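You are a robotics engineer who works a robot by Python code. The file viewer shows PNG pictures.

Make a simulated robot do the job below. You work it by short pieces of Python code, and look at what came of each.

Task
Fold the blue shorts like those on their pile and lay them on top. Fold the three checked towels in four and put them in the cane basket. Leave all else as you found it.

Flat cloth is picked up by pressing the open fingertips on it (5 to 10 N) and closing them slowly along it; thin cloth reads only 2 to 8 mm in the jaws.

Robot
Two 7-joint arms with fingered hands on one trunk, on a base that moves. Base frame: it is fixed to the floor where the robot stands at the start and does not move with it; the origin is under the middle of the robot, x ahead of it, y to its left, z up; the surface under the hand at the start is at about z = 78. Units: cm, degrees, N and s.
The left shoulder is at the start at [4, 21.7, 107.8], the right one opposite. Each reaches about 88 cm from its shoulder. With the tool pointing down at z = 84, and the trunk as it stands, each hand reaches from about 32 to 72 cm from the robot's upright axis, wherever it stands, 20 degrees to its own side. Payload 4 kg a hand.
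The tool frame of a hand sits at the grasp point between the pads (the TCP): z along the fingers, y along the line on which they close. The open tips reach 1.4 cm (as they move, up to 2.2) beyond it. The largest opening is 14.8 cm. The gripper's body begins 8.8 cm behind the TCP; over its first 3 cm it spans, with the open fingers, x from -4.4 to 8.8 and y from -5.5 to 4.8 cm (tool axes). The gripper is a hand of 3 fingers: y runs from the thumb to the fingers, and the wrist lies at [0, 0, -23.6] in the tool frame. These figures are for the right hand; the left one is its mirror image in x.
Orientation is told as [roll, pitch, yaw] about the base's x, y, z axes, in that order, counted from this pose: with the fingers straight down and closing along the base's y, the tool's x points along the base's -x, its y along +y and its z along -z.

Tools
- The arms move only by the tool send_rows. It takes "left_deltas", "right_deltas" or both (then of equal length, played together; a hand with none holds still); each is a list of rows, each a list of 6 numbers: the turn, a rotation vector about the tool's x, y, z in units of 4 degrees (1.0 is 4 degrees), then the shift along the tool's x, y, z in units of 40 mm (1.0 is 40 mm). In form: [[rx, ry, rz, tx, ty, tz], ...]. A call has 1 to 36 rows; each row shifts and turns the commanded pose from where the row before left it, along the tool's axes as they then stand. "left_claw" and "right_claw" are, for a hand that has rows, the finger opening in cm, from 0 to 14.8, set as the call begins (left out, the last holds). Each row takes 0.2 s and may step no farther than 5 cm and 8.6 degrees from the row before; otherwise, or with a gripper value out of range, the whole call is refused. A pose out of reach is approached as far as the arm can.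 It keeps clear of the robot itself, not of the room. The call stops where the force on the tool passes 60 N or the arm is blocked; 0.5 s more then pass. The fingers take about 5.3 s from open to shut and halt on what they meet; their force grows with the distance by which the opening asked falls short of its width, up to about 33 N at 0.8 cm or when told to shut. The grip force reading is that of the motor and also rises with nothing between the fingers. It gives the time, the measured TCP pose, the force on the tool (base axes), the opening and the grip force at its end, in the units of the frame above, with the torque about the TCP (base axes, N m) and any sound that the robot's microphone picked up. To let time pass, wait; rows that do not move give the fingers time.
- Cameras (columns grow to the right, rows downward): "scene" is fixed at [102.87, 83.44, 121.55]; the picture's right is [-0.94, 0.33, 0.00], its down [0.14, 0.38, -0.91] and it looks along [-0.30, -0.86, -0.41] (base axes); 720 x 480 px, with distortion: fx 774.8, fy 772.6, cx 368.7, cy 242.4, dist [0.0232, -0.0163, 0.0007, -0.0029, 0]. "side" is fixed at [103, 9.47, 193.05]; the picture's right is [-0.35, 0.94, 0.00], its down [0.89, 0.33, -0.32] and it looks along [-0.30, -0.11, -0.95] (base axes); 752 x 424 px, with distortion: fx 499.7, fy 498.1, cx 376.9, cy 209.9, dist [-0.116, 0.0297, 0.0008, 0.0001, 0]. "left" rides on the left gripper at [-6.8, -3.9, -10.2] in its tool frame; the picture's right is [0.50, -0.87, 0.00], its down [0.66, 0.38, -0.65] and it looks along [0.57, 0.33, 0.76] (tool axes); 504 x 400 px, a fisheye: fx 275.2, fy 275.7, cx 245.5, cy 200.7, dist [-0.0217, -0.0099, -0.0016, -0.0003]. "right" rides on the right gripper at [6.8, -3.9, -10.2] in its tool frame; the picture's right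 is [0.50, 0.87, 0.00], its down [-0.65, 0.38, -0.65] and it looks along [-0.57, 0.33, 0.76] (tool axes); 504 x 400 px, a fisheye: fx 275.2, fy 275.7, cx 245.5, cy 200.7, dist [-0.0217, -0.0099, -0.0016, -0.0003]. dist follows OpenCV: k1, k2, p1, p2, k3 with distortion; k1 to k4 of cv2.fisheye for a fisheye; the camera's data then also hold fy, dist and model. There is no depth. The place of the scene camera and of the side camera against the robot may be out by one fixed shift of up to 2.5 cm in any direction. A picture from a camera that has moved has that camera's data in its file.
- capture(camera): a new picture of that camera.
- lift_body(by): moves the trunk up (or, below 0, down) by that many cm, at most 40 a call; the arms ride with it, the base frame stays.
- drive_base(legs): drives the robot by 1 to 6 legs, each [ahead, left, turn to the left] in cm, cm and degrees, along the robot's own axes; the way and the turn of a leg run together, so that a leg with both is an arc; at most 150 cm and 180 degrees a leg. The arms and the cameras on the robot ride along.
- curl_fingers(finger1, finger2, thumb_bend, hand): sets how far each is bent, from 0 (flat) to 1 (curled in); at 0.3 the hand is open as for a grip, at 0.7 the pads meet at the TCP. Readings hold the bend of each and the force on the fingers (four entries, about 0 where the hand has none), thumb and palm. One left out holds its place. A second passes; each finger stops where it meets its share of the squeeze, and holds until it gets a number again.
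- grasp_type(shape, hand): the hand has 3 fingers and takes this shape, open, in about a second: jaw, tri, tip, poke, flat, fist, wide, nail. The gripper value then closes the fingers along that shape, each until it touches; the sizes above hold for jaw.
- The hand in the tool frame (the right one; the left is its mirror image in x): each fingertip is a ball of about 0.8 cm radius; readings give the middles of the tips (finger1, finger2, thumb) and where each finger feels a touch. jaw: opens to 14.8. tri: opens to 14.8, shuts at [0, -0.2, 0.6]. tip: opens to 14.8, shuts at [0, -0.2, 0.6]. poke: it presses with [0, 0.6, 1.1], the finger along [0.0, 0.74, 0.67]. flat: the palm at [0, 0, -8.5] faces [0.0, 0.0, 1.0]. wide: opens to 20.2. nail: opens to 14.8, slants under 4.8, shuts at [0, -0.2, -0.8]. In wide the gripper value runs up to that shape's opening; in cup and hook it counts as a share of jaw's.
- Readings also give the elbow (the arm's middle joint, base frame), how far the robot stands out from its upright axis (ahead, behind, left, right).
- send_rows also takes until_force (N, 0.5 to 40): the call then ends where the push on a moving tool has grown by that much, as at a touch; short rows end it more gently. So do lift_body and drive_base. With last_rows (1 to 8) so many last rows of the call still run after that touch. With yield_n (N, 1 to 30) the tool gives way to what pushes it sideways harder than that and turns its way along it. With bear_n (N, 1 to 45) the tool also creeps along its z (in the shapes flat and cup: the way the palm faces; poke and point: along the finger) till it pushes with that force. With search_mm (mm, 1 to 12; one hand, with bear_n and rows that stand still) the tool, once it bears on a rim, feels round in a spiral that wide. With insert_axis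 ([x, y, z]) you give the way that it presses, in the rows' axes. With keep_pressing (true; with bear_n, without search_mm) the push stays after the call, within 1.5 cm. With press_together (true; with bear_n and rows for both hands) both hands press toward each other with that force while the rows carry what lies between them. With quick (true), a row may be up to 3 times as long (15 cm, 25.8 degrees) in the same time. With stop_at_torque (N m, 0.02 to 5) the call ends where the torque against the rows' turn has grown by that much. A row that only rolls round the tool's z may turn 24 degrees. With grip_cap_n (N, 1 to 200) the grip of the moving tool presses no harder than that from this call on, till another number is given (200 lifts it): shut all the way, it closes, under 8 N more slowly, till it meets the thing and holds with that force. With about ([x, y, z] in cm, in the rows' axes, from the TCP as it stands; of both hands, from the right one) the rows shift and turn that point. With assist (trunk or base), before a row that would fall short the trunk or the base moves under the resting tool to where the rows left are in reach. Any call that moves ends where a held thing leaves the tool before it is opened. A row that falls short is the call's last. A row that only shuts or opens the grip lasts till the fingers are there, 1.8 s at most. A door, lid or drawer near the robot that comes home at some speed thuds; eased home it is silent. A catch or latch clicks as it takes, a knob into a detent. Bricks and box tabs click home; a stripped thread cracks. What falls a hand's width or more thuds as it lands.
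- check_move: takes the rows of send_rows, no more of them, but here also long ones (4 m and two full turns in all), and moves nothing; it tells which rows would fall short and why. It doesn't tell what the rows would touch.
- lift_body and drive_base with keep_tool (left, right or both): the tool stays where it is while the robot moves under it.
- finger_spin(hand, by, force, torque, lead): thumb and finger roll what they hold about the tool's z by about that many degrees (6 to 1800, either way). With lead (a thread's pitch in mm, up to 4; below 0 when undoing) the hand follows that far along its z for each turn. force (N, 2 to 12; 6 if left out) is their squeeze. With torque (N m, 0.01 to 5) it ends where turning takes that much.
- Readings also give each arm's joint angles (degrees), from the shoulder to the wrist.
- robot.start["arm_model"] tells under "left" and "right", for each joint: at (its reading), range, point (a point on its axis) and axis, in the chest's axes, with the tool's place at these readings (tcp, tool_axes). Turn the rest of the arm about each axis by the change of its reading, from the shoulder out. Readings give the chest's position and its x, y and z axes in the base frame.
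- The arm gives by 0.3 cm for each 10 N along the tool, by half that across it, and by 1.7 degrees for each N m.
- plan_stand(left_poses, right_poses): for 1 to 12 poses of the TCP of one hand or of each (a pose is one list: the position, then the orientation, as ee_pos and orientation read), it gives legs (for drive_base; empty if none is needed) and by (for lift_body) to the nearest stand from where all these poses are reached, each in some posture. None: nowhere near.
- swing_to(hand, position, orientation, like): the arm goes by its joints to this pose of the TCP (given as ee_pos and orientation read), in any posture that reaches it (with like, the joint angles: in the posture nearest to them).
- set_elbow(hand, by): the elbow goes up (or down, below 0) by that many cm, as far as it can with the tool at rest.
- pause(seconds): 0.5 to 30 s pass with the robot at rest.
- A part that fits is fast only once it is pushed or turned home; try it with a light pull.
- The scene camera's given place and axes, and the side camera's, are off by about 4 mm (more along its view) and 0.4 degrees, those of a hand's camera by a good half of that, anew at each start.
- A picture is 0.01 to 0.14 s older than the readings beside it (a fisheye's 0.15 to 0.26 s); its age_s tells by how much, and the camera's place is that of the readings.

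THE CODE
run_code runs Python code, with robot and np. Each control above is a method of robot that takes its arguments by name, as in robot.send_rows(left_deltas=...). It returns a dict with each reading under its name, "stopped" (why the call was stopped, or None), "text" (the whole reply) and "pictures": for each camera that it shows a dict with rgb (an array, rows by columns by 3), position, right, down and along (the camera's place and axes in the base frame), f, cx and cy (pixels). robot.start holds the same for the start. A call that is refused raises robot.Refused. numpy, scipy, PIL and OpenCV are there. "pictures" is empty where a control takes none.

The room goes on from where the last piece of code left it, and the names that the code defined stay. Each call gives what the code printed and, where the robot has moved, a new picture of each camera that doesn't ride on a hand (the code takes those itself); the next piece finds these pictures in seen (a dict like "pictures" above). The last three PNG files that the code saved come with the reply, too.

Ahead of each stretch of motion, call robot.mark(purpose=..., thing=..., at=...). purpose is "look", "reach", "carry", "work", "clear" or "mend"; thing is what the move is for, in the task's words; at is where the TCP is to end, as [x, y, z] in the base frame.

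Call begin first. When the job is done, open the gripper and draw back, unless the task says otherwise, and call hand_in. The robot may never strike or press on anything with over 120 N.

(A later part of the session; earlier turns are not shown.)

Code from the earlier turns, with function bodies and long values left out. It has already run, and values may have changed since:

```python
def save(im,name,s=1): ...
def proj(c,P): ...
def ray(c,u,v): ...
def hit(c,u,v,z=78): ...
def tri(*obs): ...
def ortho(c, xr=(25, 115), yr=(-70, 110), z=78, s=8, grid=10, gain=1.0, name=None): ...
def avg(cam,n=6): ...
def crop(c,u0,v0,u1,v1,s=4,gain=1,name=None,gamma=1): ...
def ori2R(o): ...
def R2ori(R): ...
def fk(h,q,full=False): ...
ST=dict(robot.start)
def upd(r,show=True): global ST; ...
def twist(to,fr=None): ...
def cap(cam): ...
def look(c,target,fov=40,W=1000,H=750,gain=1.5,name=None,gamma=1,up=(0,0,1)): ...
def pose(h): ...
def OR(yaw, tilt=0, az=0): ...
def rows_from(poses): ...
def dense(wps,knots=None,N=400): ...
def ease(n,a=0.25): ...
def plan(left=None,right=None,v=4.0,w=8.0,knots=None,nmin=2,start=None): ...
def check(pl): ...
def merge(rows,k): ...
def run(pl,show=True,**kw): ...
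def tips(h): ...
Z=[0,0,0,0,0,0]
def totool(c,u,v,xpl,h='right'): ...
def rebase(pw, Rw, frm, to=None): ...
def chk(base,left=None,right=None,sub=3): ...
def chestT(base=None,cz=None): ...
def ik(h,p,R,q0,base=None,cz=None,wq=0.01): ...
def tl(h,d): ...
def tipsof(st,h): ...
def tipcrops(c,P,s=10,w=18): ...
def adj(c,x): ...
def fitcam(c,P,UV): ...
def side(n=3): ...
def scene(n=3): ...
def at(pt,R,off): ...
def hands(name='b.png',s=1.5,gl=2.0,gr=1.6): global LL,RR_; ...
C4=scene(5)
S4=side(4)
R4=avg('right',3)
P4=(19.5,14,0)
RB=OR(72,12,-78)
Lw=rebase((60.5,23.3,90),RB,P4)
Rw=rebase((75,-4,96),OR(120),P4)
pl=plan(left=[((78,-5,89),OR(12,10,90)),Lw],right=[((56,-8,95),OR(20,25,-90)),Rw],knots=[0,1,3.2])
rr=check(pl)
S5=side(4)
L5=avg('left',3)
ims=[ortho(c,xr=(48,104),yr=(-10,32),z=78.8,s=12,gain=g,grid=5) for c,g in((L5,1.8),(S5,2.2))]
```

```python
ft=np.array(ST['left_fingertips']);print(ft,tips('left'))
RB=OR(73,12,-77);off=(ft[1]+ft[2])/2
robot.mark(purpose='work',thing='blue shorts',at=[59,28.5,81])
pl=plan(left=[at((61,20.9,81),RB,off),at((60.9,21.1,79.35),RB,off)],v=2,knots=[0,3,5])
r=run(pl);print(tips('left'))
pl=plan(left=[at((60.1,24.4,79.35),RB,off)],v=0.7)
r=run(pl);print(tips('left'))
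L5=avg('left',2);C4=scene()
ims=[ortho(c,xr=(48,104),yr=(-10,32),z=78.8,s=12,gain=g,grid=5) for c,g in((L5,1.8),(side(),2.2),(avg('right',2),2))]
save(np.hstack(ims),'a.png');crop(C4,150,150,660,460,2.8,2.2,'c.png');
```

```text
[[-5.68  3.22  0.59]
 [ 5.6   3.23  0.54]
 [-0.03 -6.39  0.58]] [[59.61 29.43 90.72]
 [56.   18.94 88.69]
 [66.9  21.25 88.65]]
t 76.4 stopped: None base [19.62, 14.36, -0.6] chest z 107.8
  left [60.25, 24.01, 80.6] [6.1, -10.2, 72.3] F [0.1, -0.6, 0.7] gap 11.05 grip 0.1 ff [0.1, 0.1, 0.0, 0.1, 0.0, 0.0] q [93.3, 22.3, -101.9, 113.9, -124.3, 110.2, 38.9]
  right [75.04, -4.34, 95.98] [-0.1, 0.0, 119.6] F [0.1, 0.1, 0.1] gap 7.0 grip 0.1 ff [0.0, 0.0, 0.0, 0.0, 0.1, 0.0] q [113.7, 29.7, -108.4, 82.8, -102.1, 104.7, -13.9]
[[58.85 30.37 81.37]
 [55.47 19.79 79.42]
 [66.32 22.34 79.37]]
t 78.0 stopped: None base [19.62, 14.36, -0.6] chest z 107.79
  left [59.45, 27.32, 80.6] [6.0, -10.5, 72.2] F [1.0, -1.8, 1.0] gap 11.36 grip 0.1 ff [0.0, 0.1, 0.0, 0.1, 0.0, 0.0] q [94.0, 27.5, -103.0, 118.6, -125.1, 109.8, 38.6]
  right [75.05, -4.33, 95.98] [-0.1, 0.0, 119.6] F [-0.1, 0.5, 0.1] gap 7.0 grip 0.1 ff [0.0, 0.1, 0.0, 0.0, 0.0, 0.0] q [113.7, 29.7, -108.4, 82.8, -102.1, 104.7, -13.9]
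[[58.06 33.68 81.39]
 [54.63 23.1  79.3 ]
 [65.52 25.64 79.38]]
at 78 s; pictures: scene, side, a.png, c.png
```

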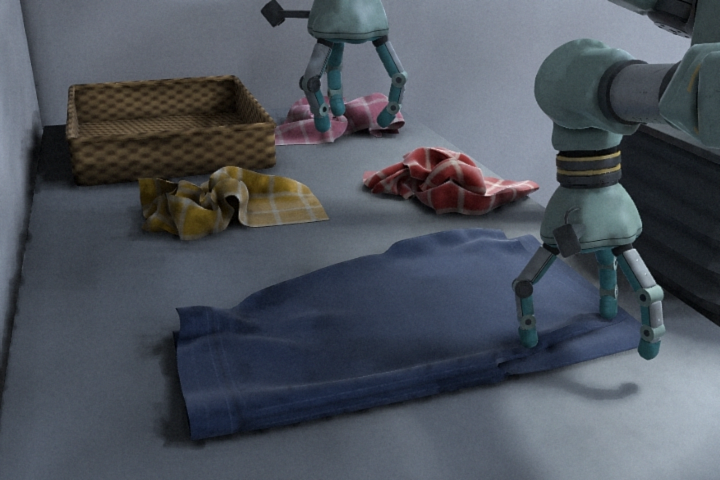

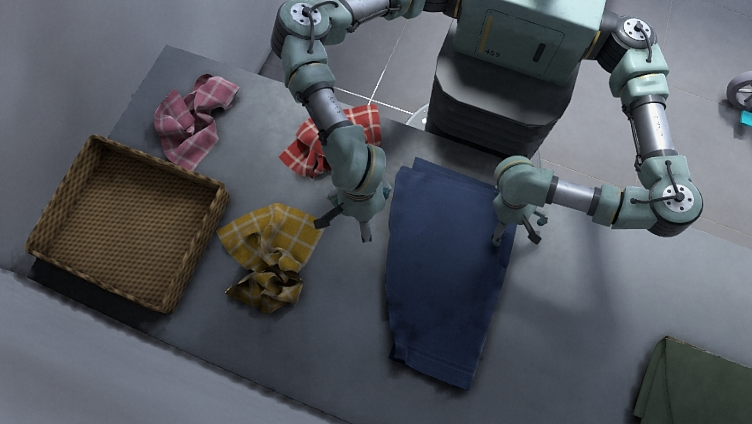

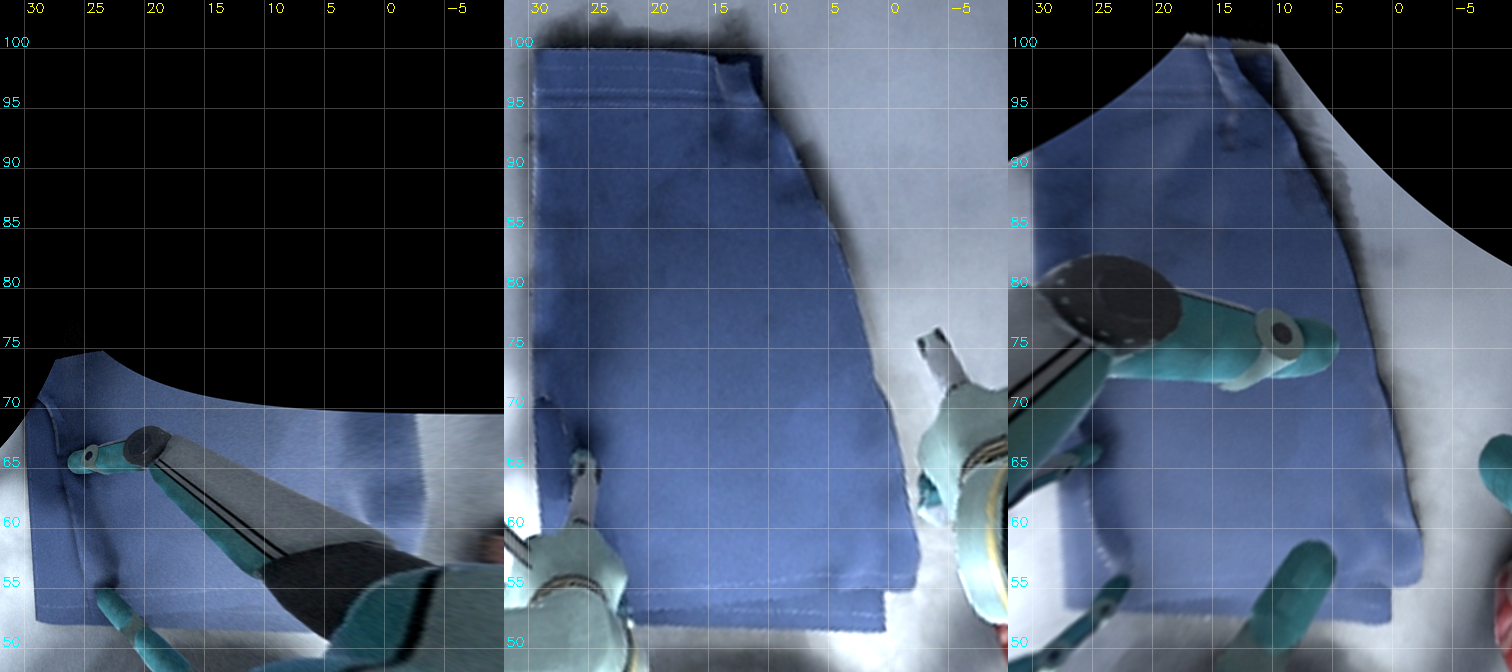

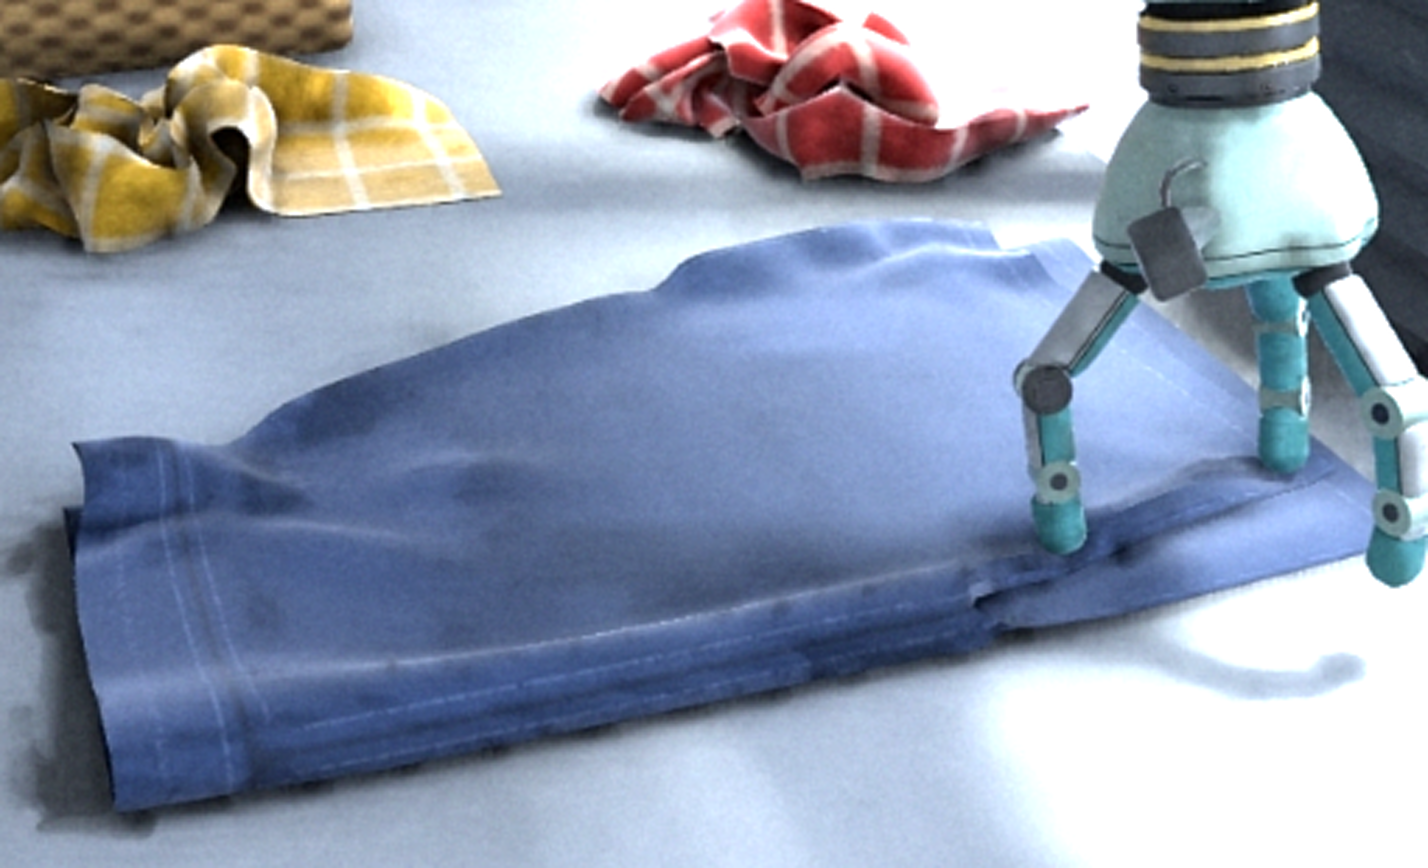

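```python
ftR=np.array(ST['right_fingertips']);Rr=OR(120,4,20)
robot.mark(purpose='work',thing='blue shorts',at=[49.3,-0.3,79.8])
pl=plan(right=[at((54,1.8,87),Rr,ftR[2]),at((52.9,1.8,80.8),Rr,ftR[2])],v=3,knots=[0,3,5]);rr=check(pl)
if 'every row' in rr['text']:
    r=run(pl);print(tips('right'))
R5=avg('right',2);ortho(R5,xr=(44,64),yr=(-8,14),z=78.3,s=36,gain=1.6,grid=2,name='a.png');
```

```text
24 rows: every row is in reach
right fingertips at the last pose, as now bent (base frame): [[49.2, -4.7, 81.1], [45.5, 1.7, 81.2], [52.9, 1.7, 80.8]]
t 83.2 stopped: None base [19.62, 14.36, -0.6] chest z 107.82
  left [59.43, 27.32, 80.61] [6.0, -10.6, 72.2] F [0.6, -1.0, 1.1] gap 11.39 grip 0.1 ff [0.0, 0.0, 0.0, 0.0, 0.0, 0.0] q [94.0, 27.4, -103.1, 118.5, -125.1, 109.8, 38.5]
  right [49.23, -0.38, 81.67] [3.9, -0.8, 120.1] F [-0.7, -0.5, 0.8] gap 7.0 grip 0.1 ff [0.1, 0.0, 0.1, 0.0, 0.0, 0.1] q [98.3, 35.9, -106.3, 141.5, -118.8, 93.2, 45.9]
[[49.28 -4.63 81.18]
 [45.55  1.84 81.25]
 [52.9   1.84 80.81]]
at 83 s; pictures: scene, side, a.png
```

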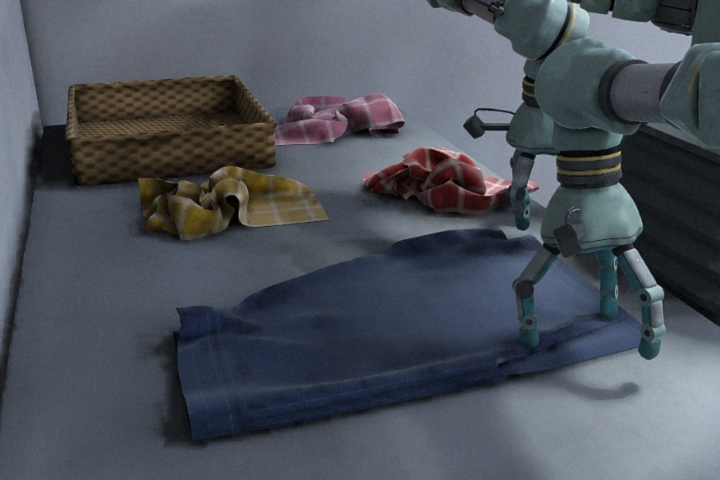

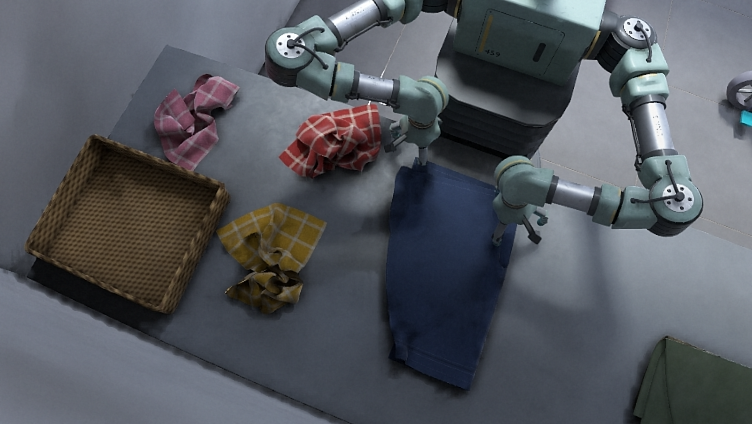

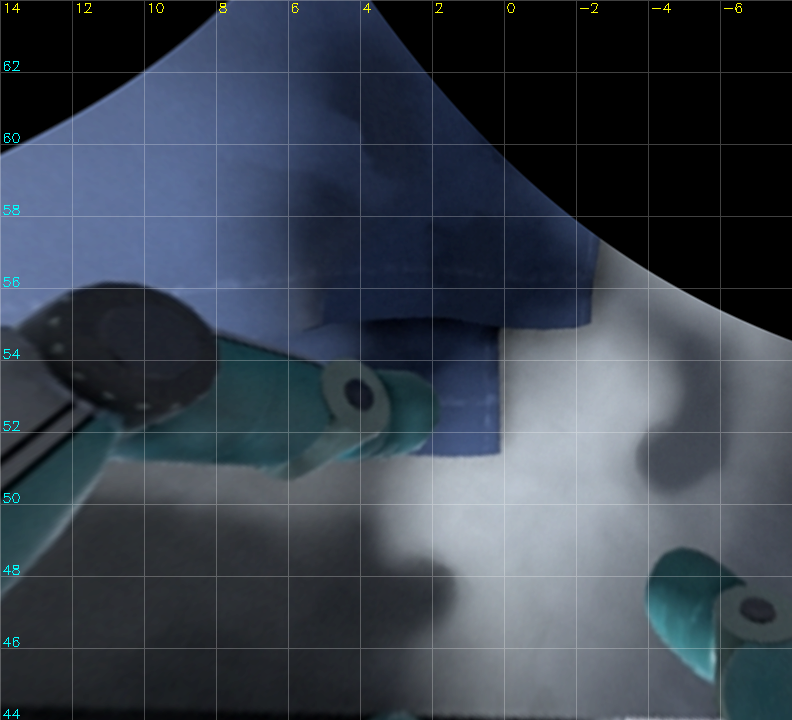

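```python
r=upd(robot.send_rows(right_deltas=[tl('right',(-0.2,0,-0.45))]*3+[Z]*3,bear_n=6,keep_pressing=True));print(tips('right'))
pl=plan(left=[at((59.2,27.6,79.42),RB,off)],v=0.6)
r=run(pl);print(tips('left'))
L5=avg('left',2);C4=scene()
ims=[ortho(c,xr=(48,104),yr=(-7,35),z=78.8,s=12,gain=g,grid=5) for c,g in((L5,1.8),(side(),2.2),(avg('right',2),2))]
save(np.hstack(ims),'a.png');crop(C4,150,150,720,460,2.6,2.2,'c.png');
```

```text
t 84.8 stopped: None base [19.62, 14.36, -0.6] chest z 107.81
  left [59.42, 27.34, 80.59] [6.0, -10.6, 72.2] F [0.3, -1.1, 1.2] gap 11.36 grip 0.1 ff [0.1, 0.1, 0.0, 0.0, 0.1, 0.0] q [94.0, 27.4, -103.1, 118.4, -125.1, 109.8, 38.5]
  right [48.65, -0.39, 79.79] [3.3, -0.8, 120.0] F [0.6, -0.4, 6.4] gap 7.04 grip 0.1 ff [0.0, 0.0, 0.1, 0.0, 0.0, 0.0] q [95.7, 35.6, -108.1, 142.7, -123.5, 92.6, 48.5]
[[48.7  -4.64 79.28]
 [44.98  1.84 79.35]
 [52.42  1.7  79.1 ]]
t 86.6 stopped: None base [19.62, 14.36, -0.6] chest z 107.81
  left [58.57, 30.53, 80.64] [5.9, -10.5, 72.6] F [1.2, -2.1, 0.5] gap 11.36 grip 0.0 ff [0.0, 0.0, 0.0, 0.0, 0.0, 0.0] q [94.6, 32.8, -104.1, 122.5, -125.8, 109.4, 37.8]
  right [48.63, -0.4, 79.83] [3.4, -0.8, 120.0] F [-0.4, -0.3, 5.4] gap 7.0 grip 0.1 ff [0.0, 0.0, 0.1, 0.0, 0.1, 0.0] q [95.7, 35.6, -108.1, 142.6, -123.3, 92.6, 48.3]
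[[57.14 36.88 81.42]
 [53.82 26.31 79.38]
 [64.65 28.89 79.43]]
at 87 s; pictures: scene, side, a.png, c.png
```

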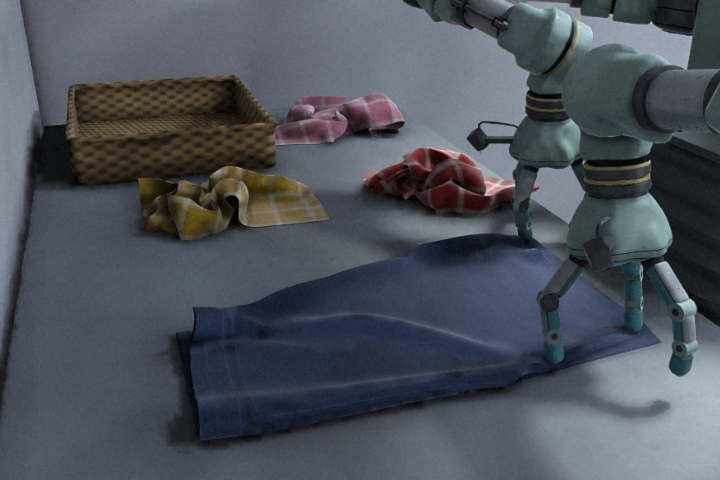

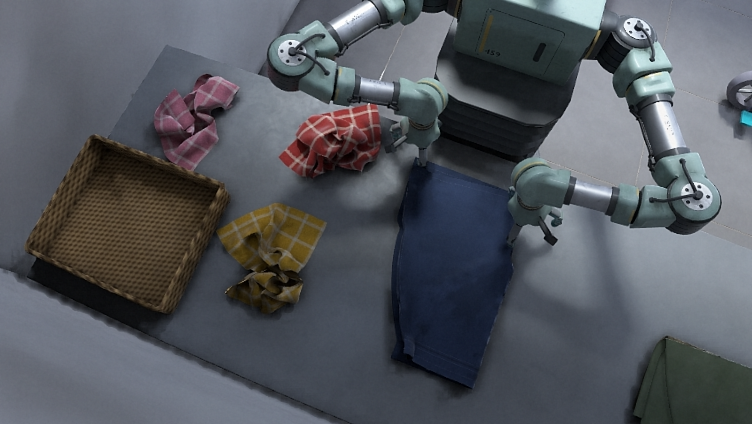

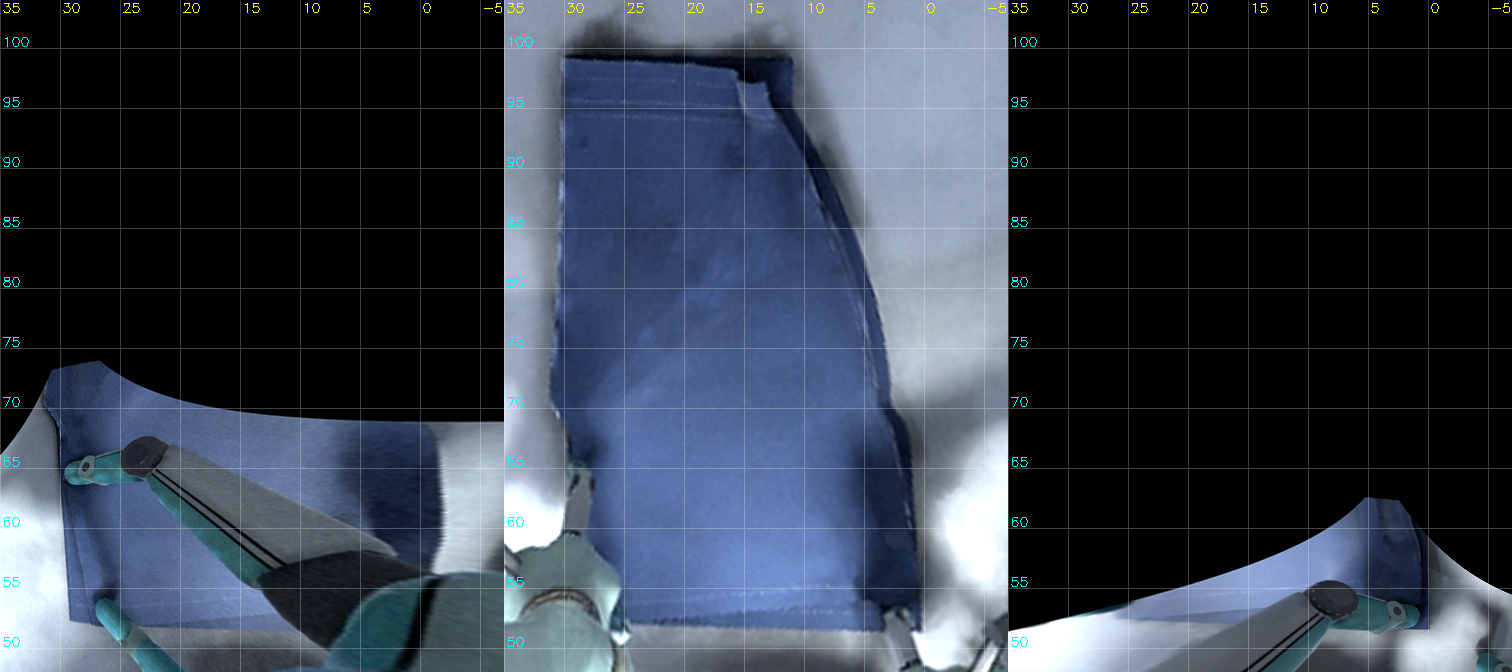

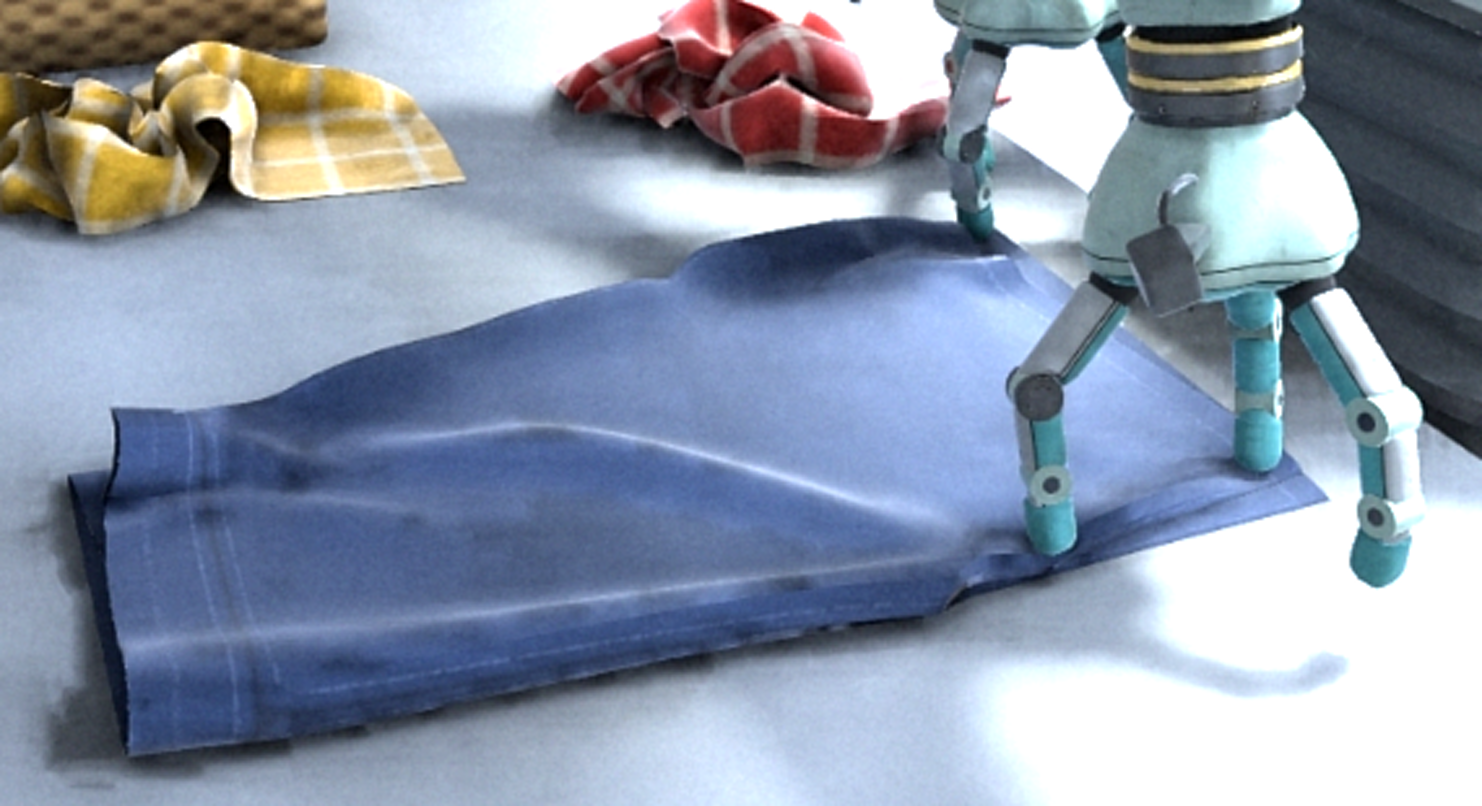

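```python
robot.mark(purpose='reach',thing='blue shorts',at=[72.8,29.4,80])
pl=plan(left=[((59,30.6,83.5),OR(70,9,-77)),((66,30,85.5),OR(64,4,-77)),((72.8,29.4,83.2),OR(60))],
        right=[((48.7,-0.4,83.5),OR(120,2,20)),((61,1,87),OR(120)),((72.8,2.9,83.2),OR(120))],v=3,knots=[0,1,2.6,4.2]);rr=check(pl)
if 'every row' in rr['text']:
    r=run(pl,left_claw=7,right_claw=7);print(tips('left'),tips('right'))
L5=avg('left',2);R5=avg('right',2)
ims=[ortho(L5,xr=(62,84),yr=(20,38),z=79,s=36,gain=1.9,grid=2),ortho(R5,xr=(62,84),yr=(-5,13),z=78.6,s=36,gain=1.9,grid=2)]
save(np.hstack(ims),'a.png');hands()
```

```text
18 rows: every row is in reach
left fingertips at the last pose, as now bent (base frame): [[72.8, 35.9, 82.5], [67.1, 26.3, 82.6], [78.4, 26.3, 82.5]]
right fingertips at the last pose, as now bent (base frame): [[72.8, -1.4, 82.2], [69.1, 5.0, 82.2], [76.5, 5.0, 82.2]]
t 90.9 stopped: None base [19.62, 14.36, -0.6] chest z 107.81
  left [72.75, 29.52, 83.07] [0.2, 0.2, 60.3] F [-0.1, 0.3, 0.4] gap 6.91 grip 0.0 ff [0.0, 0.0, 0.1, 0.0, 0.1, 0.0] q [95.6, 31.8, -100.5, 93.3, -115.9, 98.8, 1.5]
  right [72.82, 2.9, 82.8] [0.4, 0.3, 120.1] F [-1.0, 0.1, -0.3] gap 6.95 grip 0.1 ff [0.0, 0.0, 0.1, 0.0, 0.0, 0.1] q [99.1, 23.9, -106.8, 90.0, -109.3, 92.4, 5.8]
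[[72.72 33.87 82.53]
 [69.05 27.42 82.54]
 [76.36 27.37 82.39]] [[72.91 -1.34 82.25]
 [69.18  5.13 82.18]
 [76.47  5.11 82.13]]
at 91 s; pictures: scene, side, a.png, b.png
```

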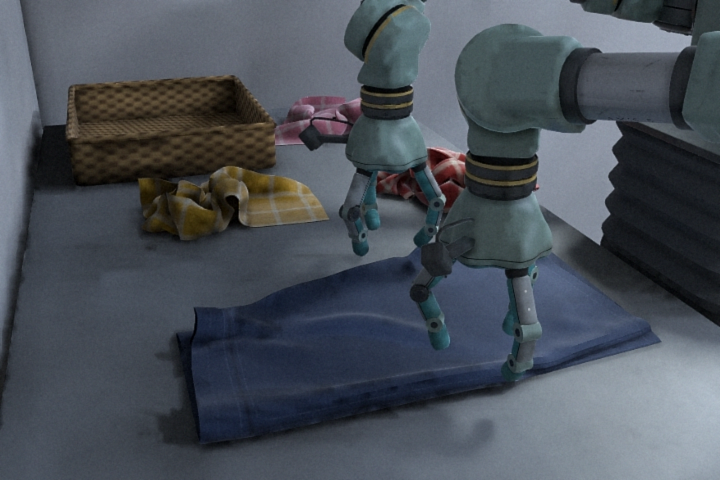

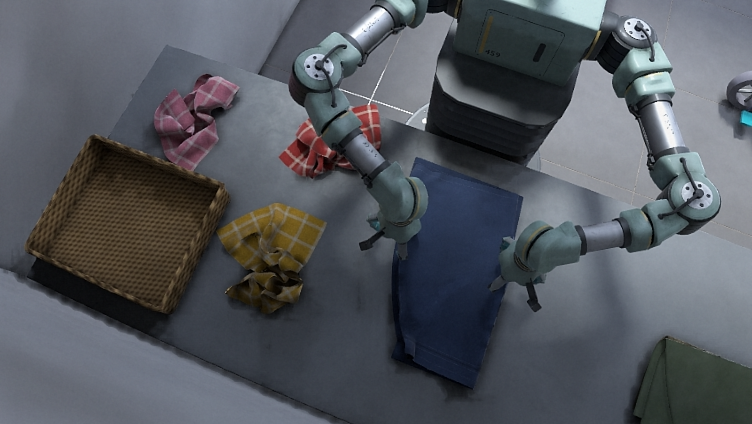

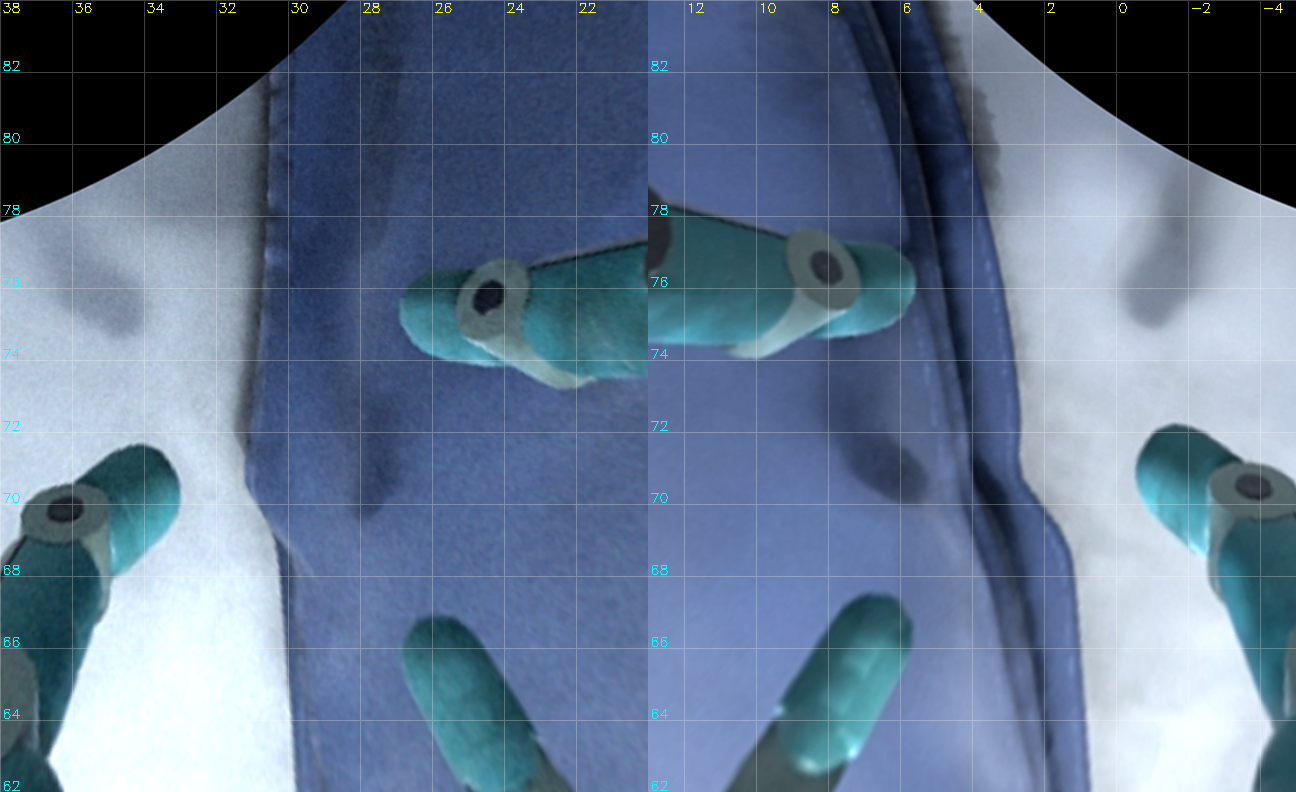

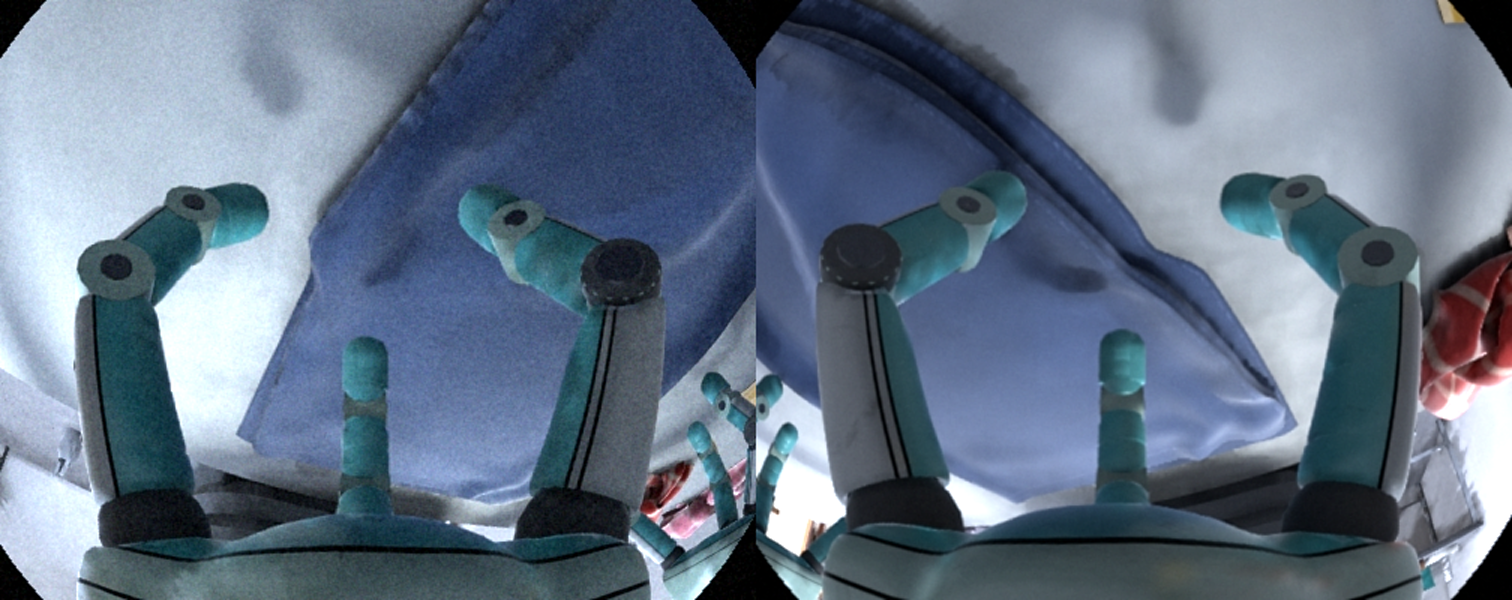

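```python
r=upd(robot.send_rows(left_deltas=[tl('left',(0,0.15,-0.62))]*4+[Z]*4,right_deltas=[tl('right',(0,0.1,-0.56))]*4+[Z]*4,bear_n=9,keep_pressing=True));print(tips('left'),tips('right'))
if min(r['left_wrist_force'][2],r['right_wrist_force'][2])>5:
    robot.mark(purpose='work',thing='blue shorts',at=[72.8,28.6,79.8])
    r=upd(robot.send_rows(left_deltas=[tl('left',(0,-0.125,0))]*12+[Z]*3,right_deltas=[tl('right',(0,0.125,0))]*12+[Z]*3,left_claw=0,right_claw=0,bear_n=9));print(r['left_fingertips'],r['right_fingertips'])
hands();C4=scene();crop(C4,150,150,720,460,2.6,2.2,'c.png');
```

```text
t 93.0 stopped: None base [19.62, 14.36, -0.6] chest z 107.82
  left [72.77, 30.07, 79.77] [-0.1, 0.6, 60.4] F [-0.6, -0.2, 11.3] gap 6.91 grip 0.1 ff [0.0, 0.0, 0.1, 0.0, 0.1, 0.0] q [91.8, 32.4, -100.9, 92.4, -117.3, 95.2, 2.0]
  right [72.76, 3.35, 79.76] [0.0, -0.2, 120.1] F [-1.6, -0.7, 11.1] gap 6.91 grip 0.0 ff [0.0, 0.1, 0.0, 0.1, 0.0, 0.0] q [95.5, 23.2, -107.1, 88.9, -110.8, 89.4, 7.2]
[[72.73 34.42 79.2 ]
 [69.07 27.95 79.25]
 [76.48 28.01 79.17]] [[72.85 -0.89 79.17]
 [69.12  5.59 79.16]
 [76.41  5.56 79.12]]
t 96.7 stopped: None base [19.62, 14.35, -0.6] chest z 107.81
  left [72.81, 28.61, 79.6] [0.0, 0.2, 60.4] F [-0.1, 0.3, 4.9] gap 2.3 grip 32.7 ff [0.0, 0.1, 0.0, 0.0, 0.0, 0.0] q [91.6, 30.4, -100.8, 92.2, -117.8, 95.4, 3.7]
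  right [72.76, 4.86, 79.58] [0.2, 0.2, 120.1] F [-0.7, 0.1, 4.8] gap 1.42 grip 32.6 ff [0.0, 0.0, 0.0, 0.0, 0.1, 0.0] q [95.3, 21.1, -107.0, 88.2, -111.1, 89.7, 8.6]
[[0.05, -0.19, 0.17], [1.45, 0.78, 0.29], [0.02, -1.78, 0.22]] [[0.09, -0.08, 0.25], [-1.4, 0.56, 0.26], [0.05, -0.93, 0.23]]
at 97 s; pictures: scene, side, b.png, c.png
```

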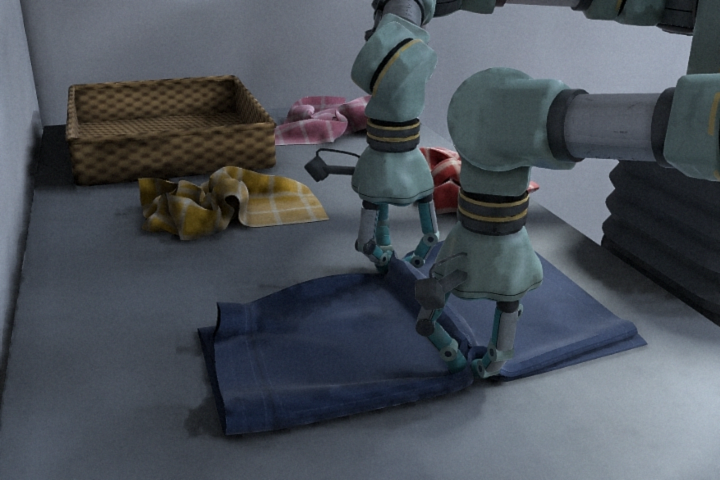

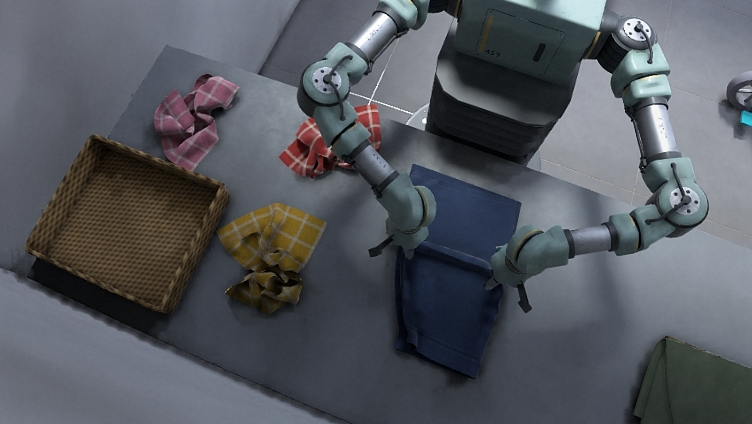

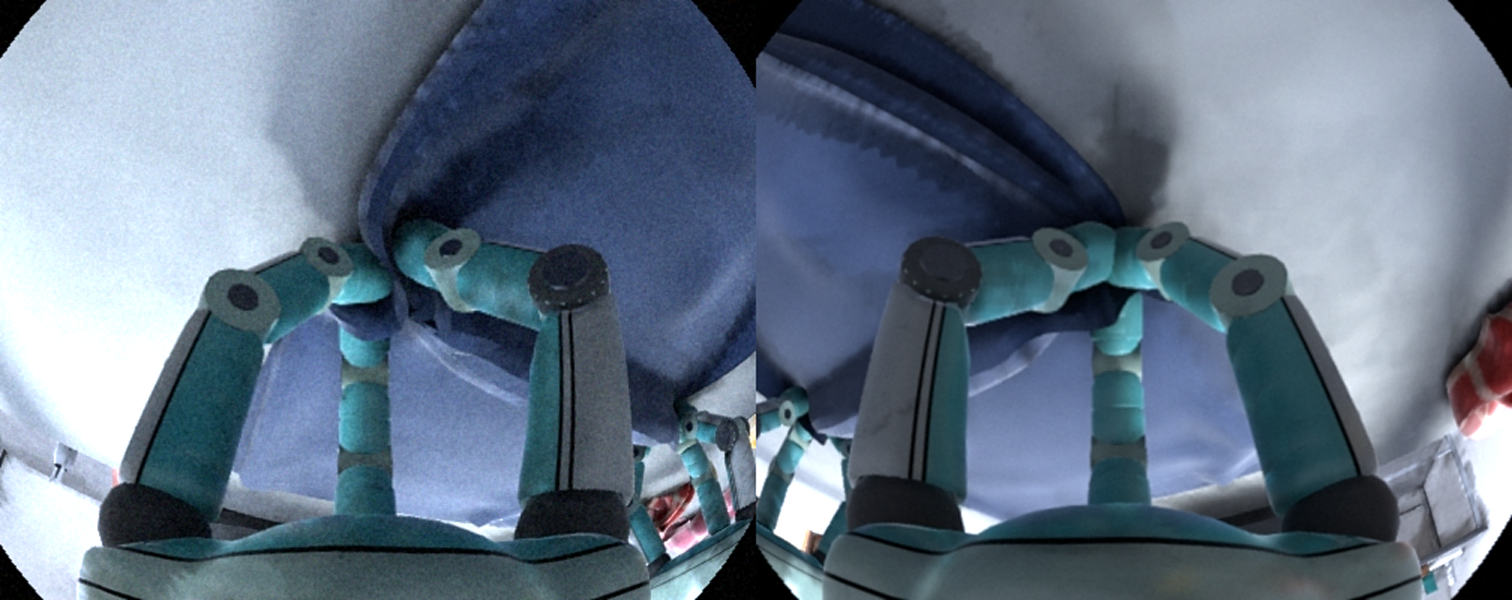

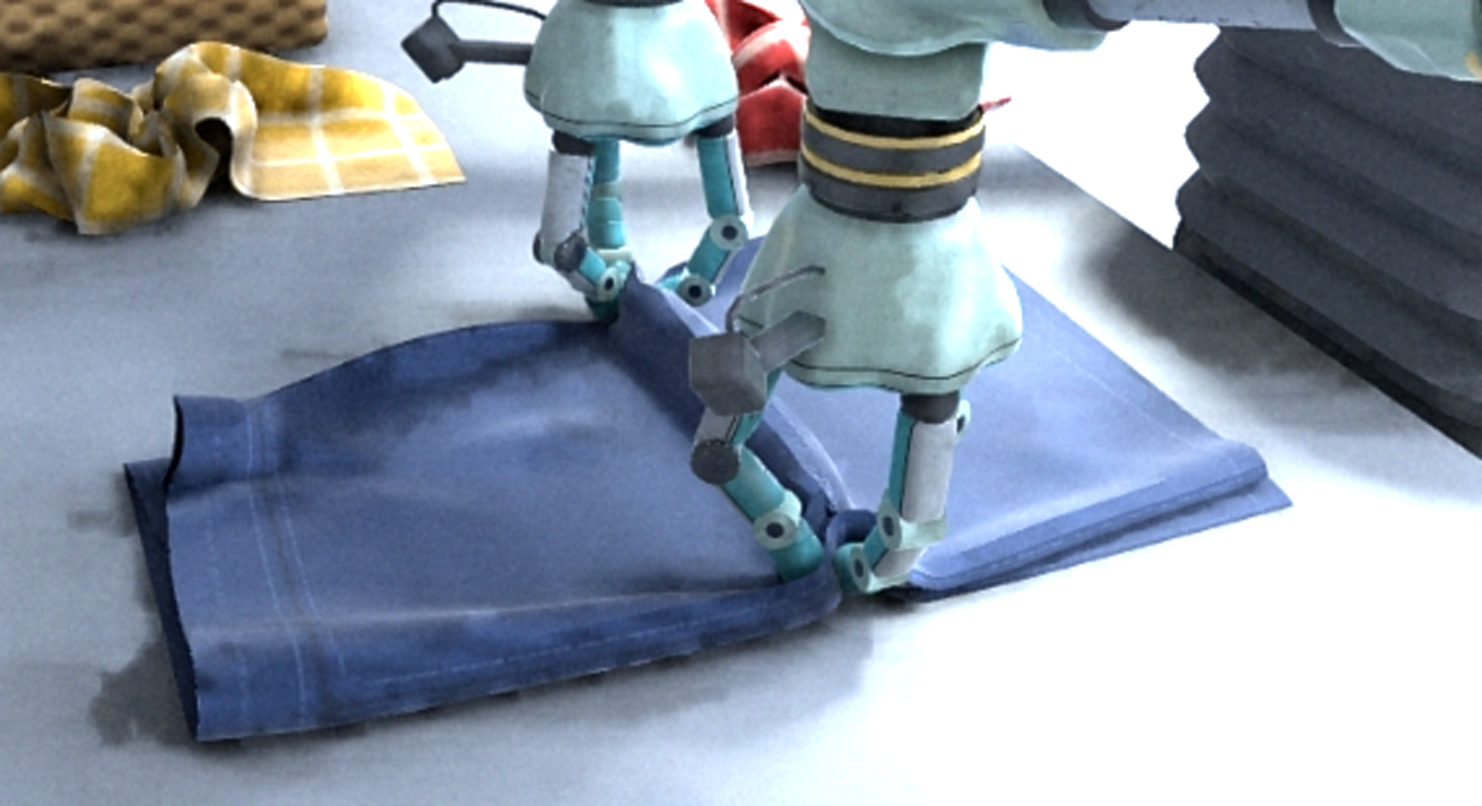

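```python
robot.mark(purpose='work',thing='blue shorts',at=[72.8,28.8,106])
pl=plan(left=[((72.8,28.7,88),OR(60))],right=[((72.8,4.8,88),OR(120))],v=1.5)
r=run(pl)
hands();C4=scene();crop(C4,150,100,720,460,2.4,2.2,'c.png');
```

```text
t 99.4 stopped: None base [19.62, 14.36, -0.6] chest z 107.81
  left [72.76, 28.7, 87.73] [0.1, 0.2, 59.9] F [0.0, -0.9, -1.4] gap 2.3 grip 33.4 ff [0.0, 0.0, 0.0, 0.0, 0.1, 0.0] q [100.6, 30.7, -99.7, 92.8, -113.2, 102.9, -0.7]
  right [72.78, 4.69, 87.7] [0.4, 0.3, 120.1] F [-0.4, 0.3, -0.8] gap 1.4 grip 33.2 ff [0.0, 0.0, 0.1, 0.1, 0.0, 0.0] q [103.9, 21.6, -105.3, 88.8, -106.4, 96.8, 4.3]
at 99 s; pictures: scene, side, b.png, c.png
```

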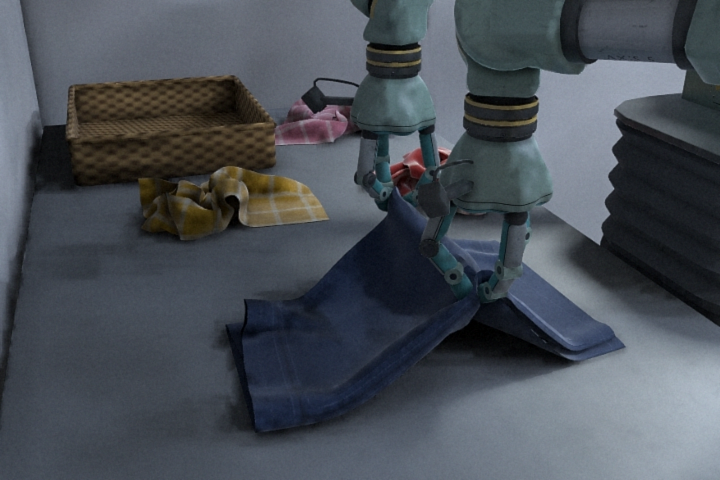

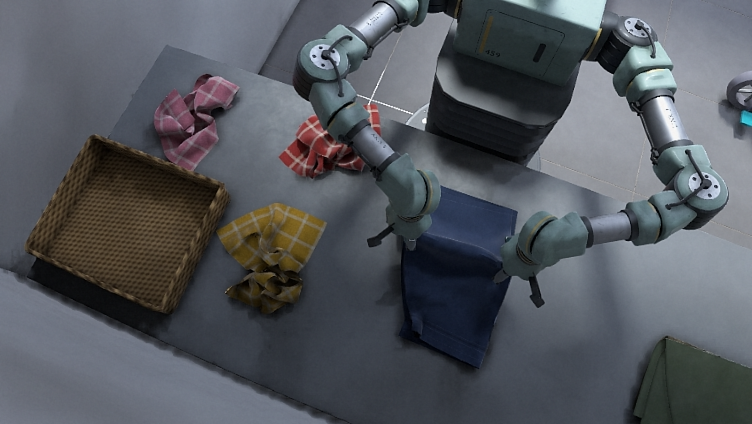

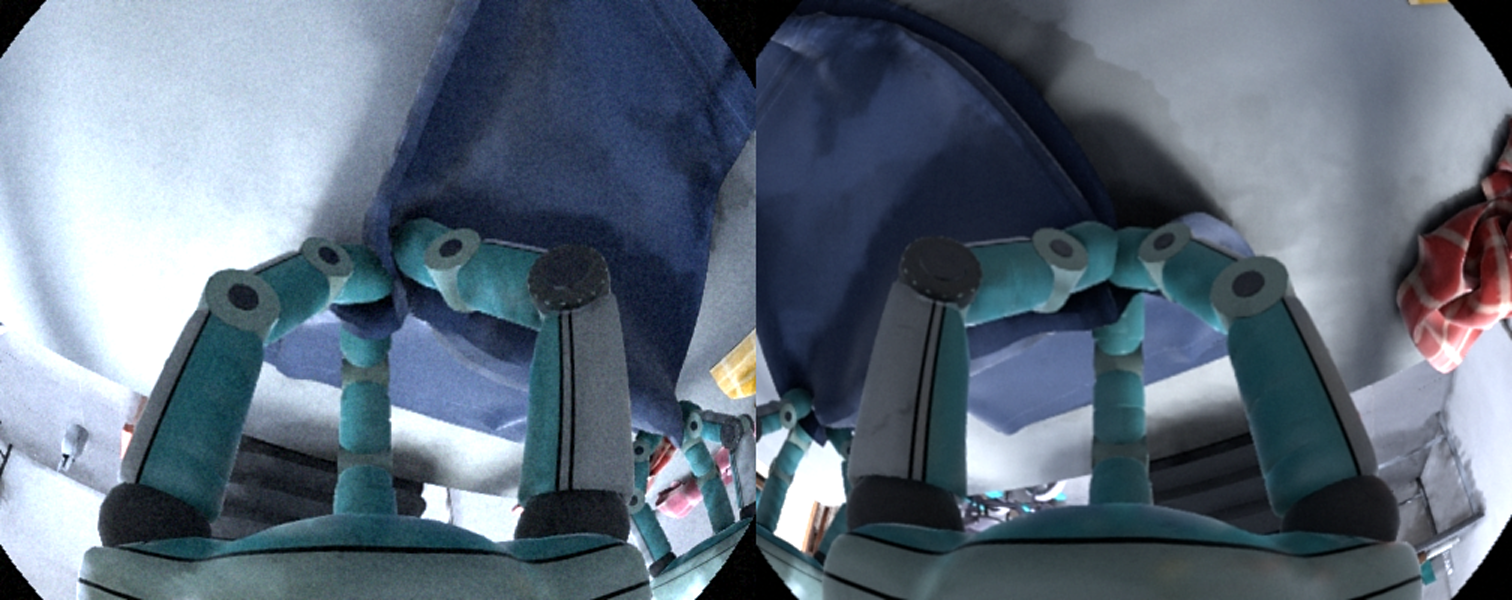

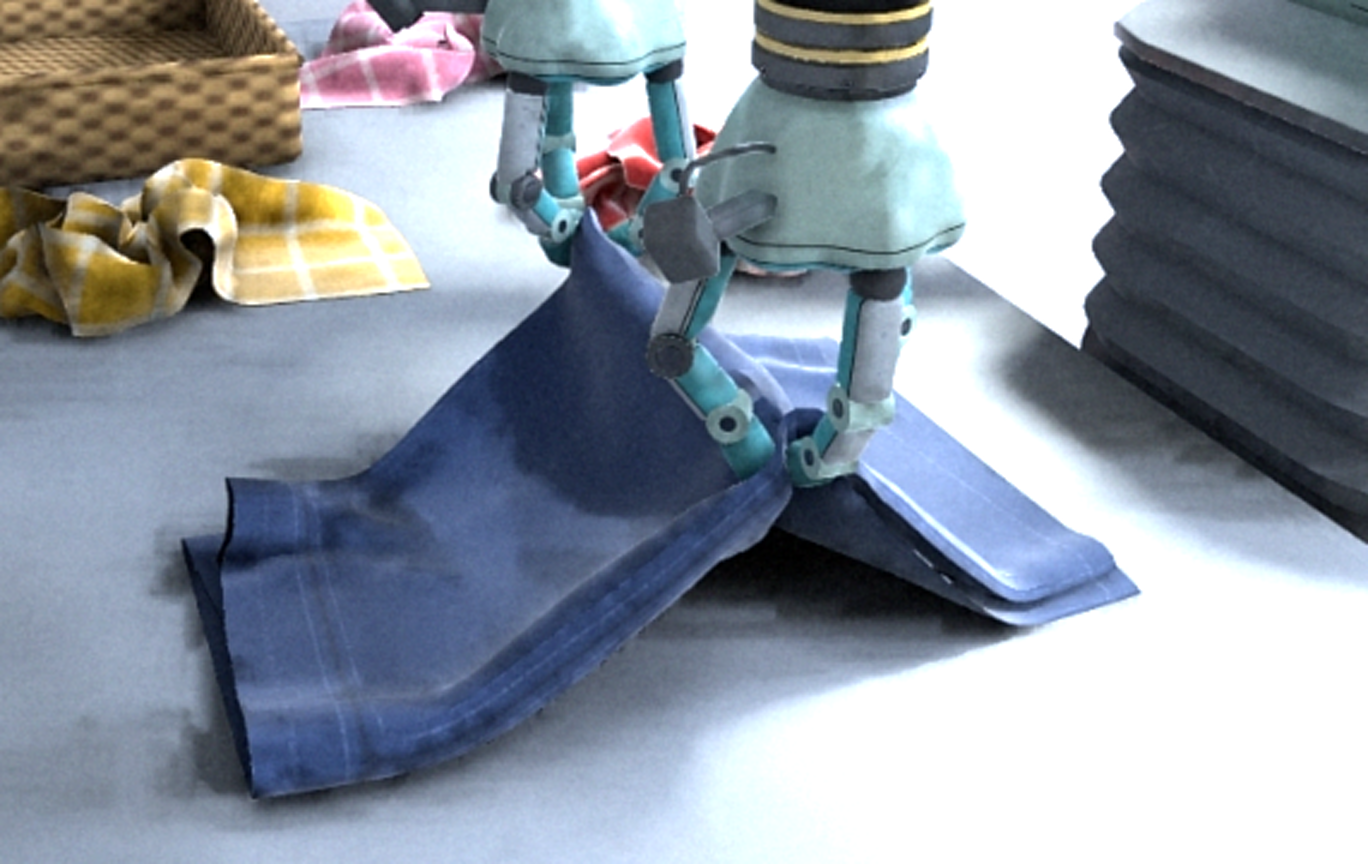

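```python
pl=plan(left=[((73.5,28.7,107.5),OR(60,8,180))],right=[((73.5,4.8,107.5),OR(120,8,180))],v=2.2);rr=check(pl)
r=run(pl)
hands();C4=scene();crop(C4,250,0,720,400,2.4,2.2,'c.png');
```

```text
11 rows: every row is in reach
left fingertips at the last pose, as now bent (base frame): [[73.6, 28.4, 107.4], [72.1, 27.8, 107.0], [75.0, 27.7, 107.5]]
right fingertips at the last pose, as now bent (base frame): [[73.7, 4.6, 107.1], [72.4, 5.6, 107.1], [74.3, 5.1, 107.4]]
t 102.1 stopped: None base [19.62, 14.36, -0.6] chest z 107.81
  left [73.52, 28.64, 107.47] [-6.9, -4.0, 60.2] F [0.7, -0.2, -1.7] gap 2.3 grip 32.7 ff [0.0, 0.0, 0.1, 0.0, 0.1, 0.1] q [122.1, 28.0, -98.8, 84.8, -108.2, 116.3, -12.2]
  right [73.58, 4.61, 107.51] [-6.8, 3.6, 119.7] F [-0.3, 0.5, -0.8] gap 1.4 grip 33.2 ff [0.1, 0.0, 0.1, 0.0, 0.0, 0.0] q [124.2, 19.9, -102.9, 80.5, -100.9, 110.4, -8.2]
at 103 s; pictures: scene, side, b.png, c.png
```

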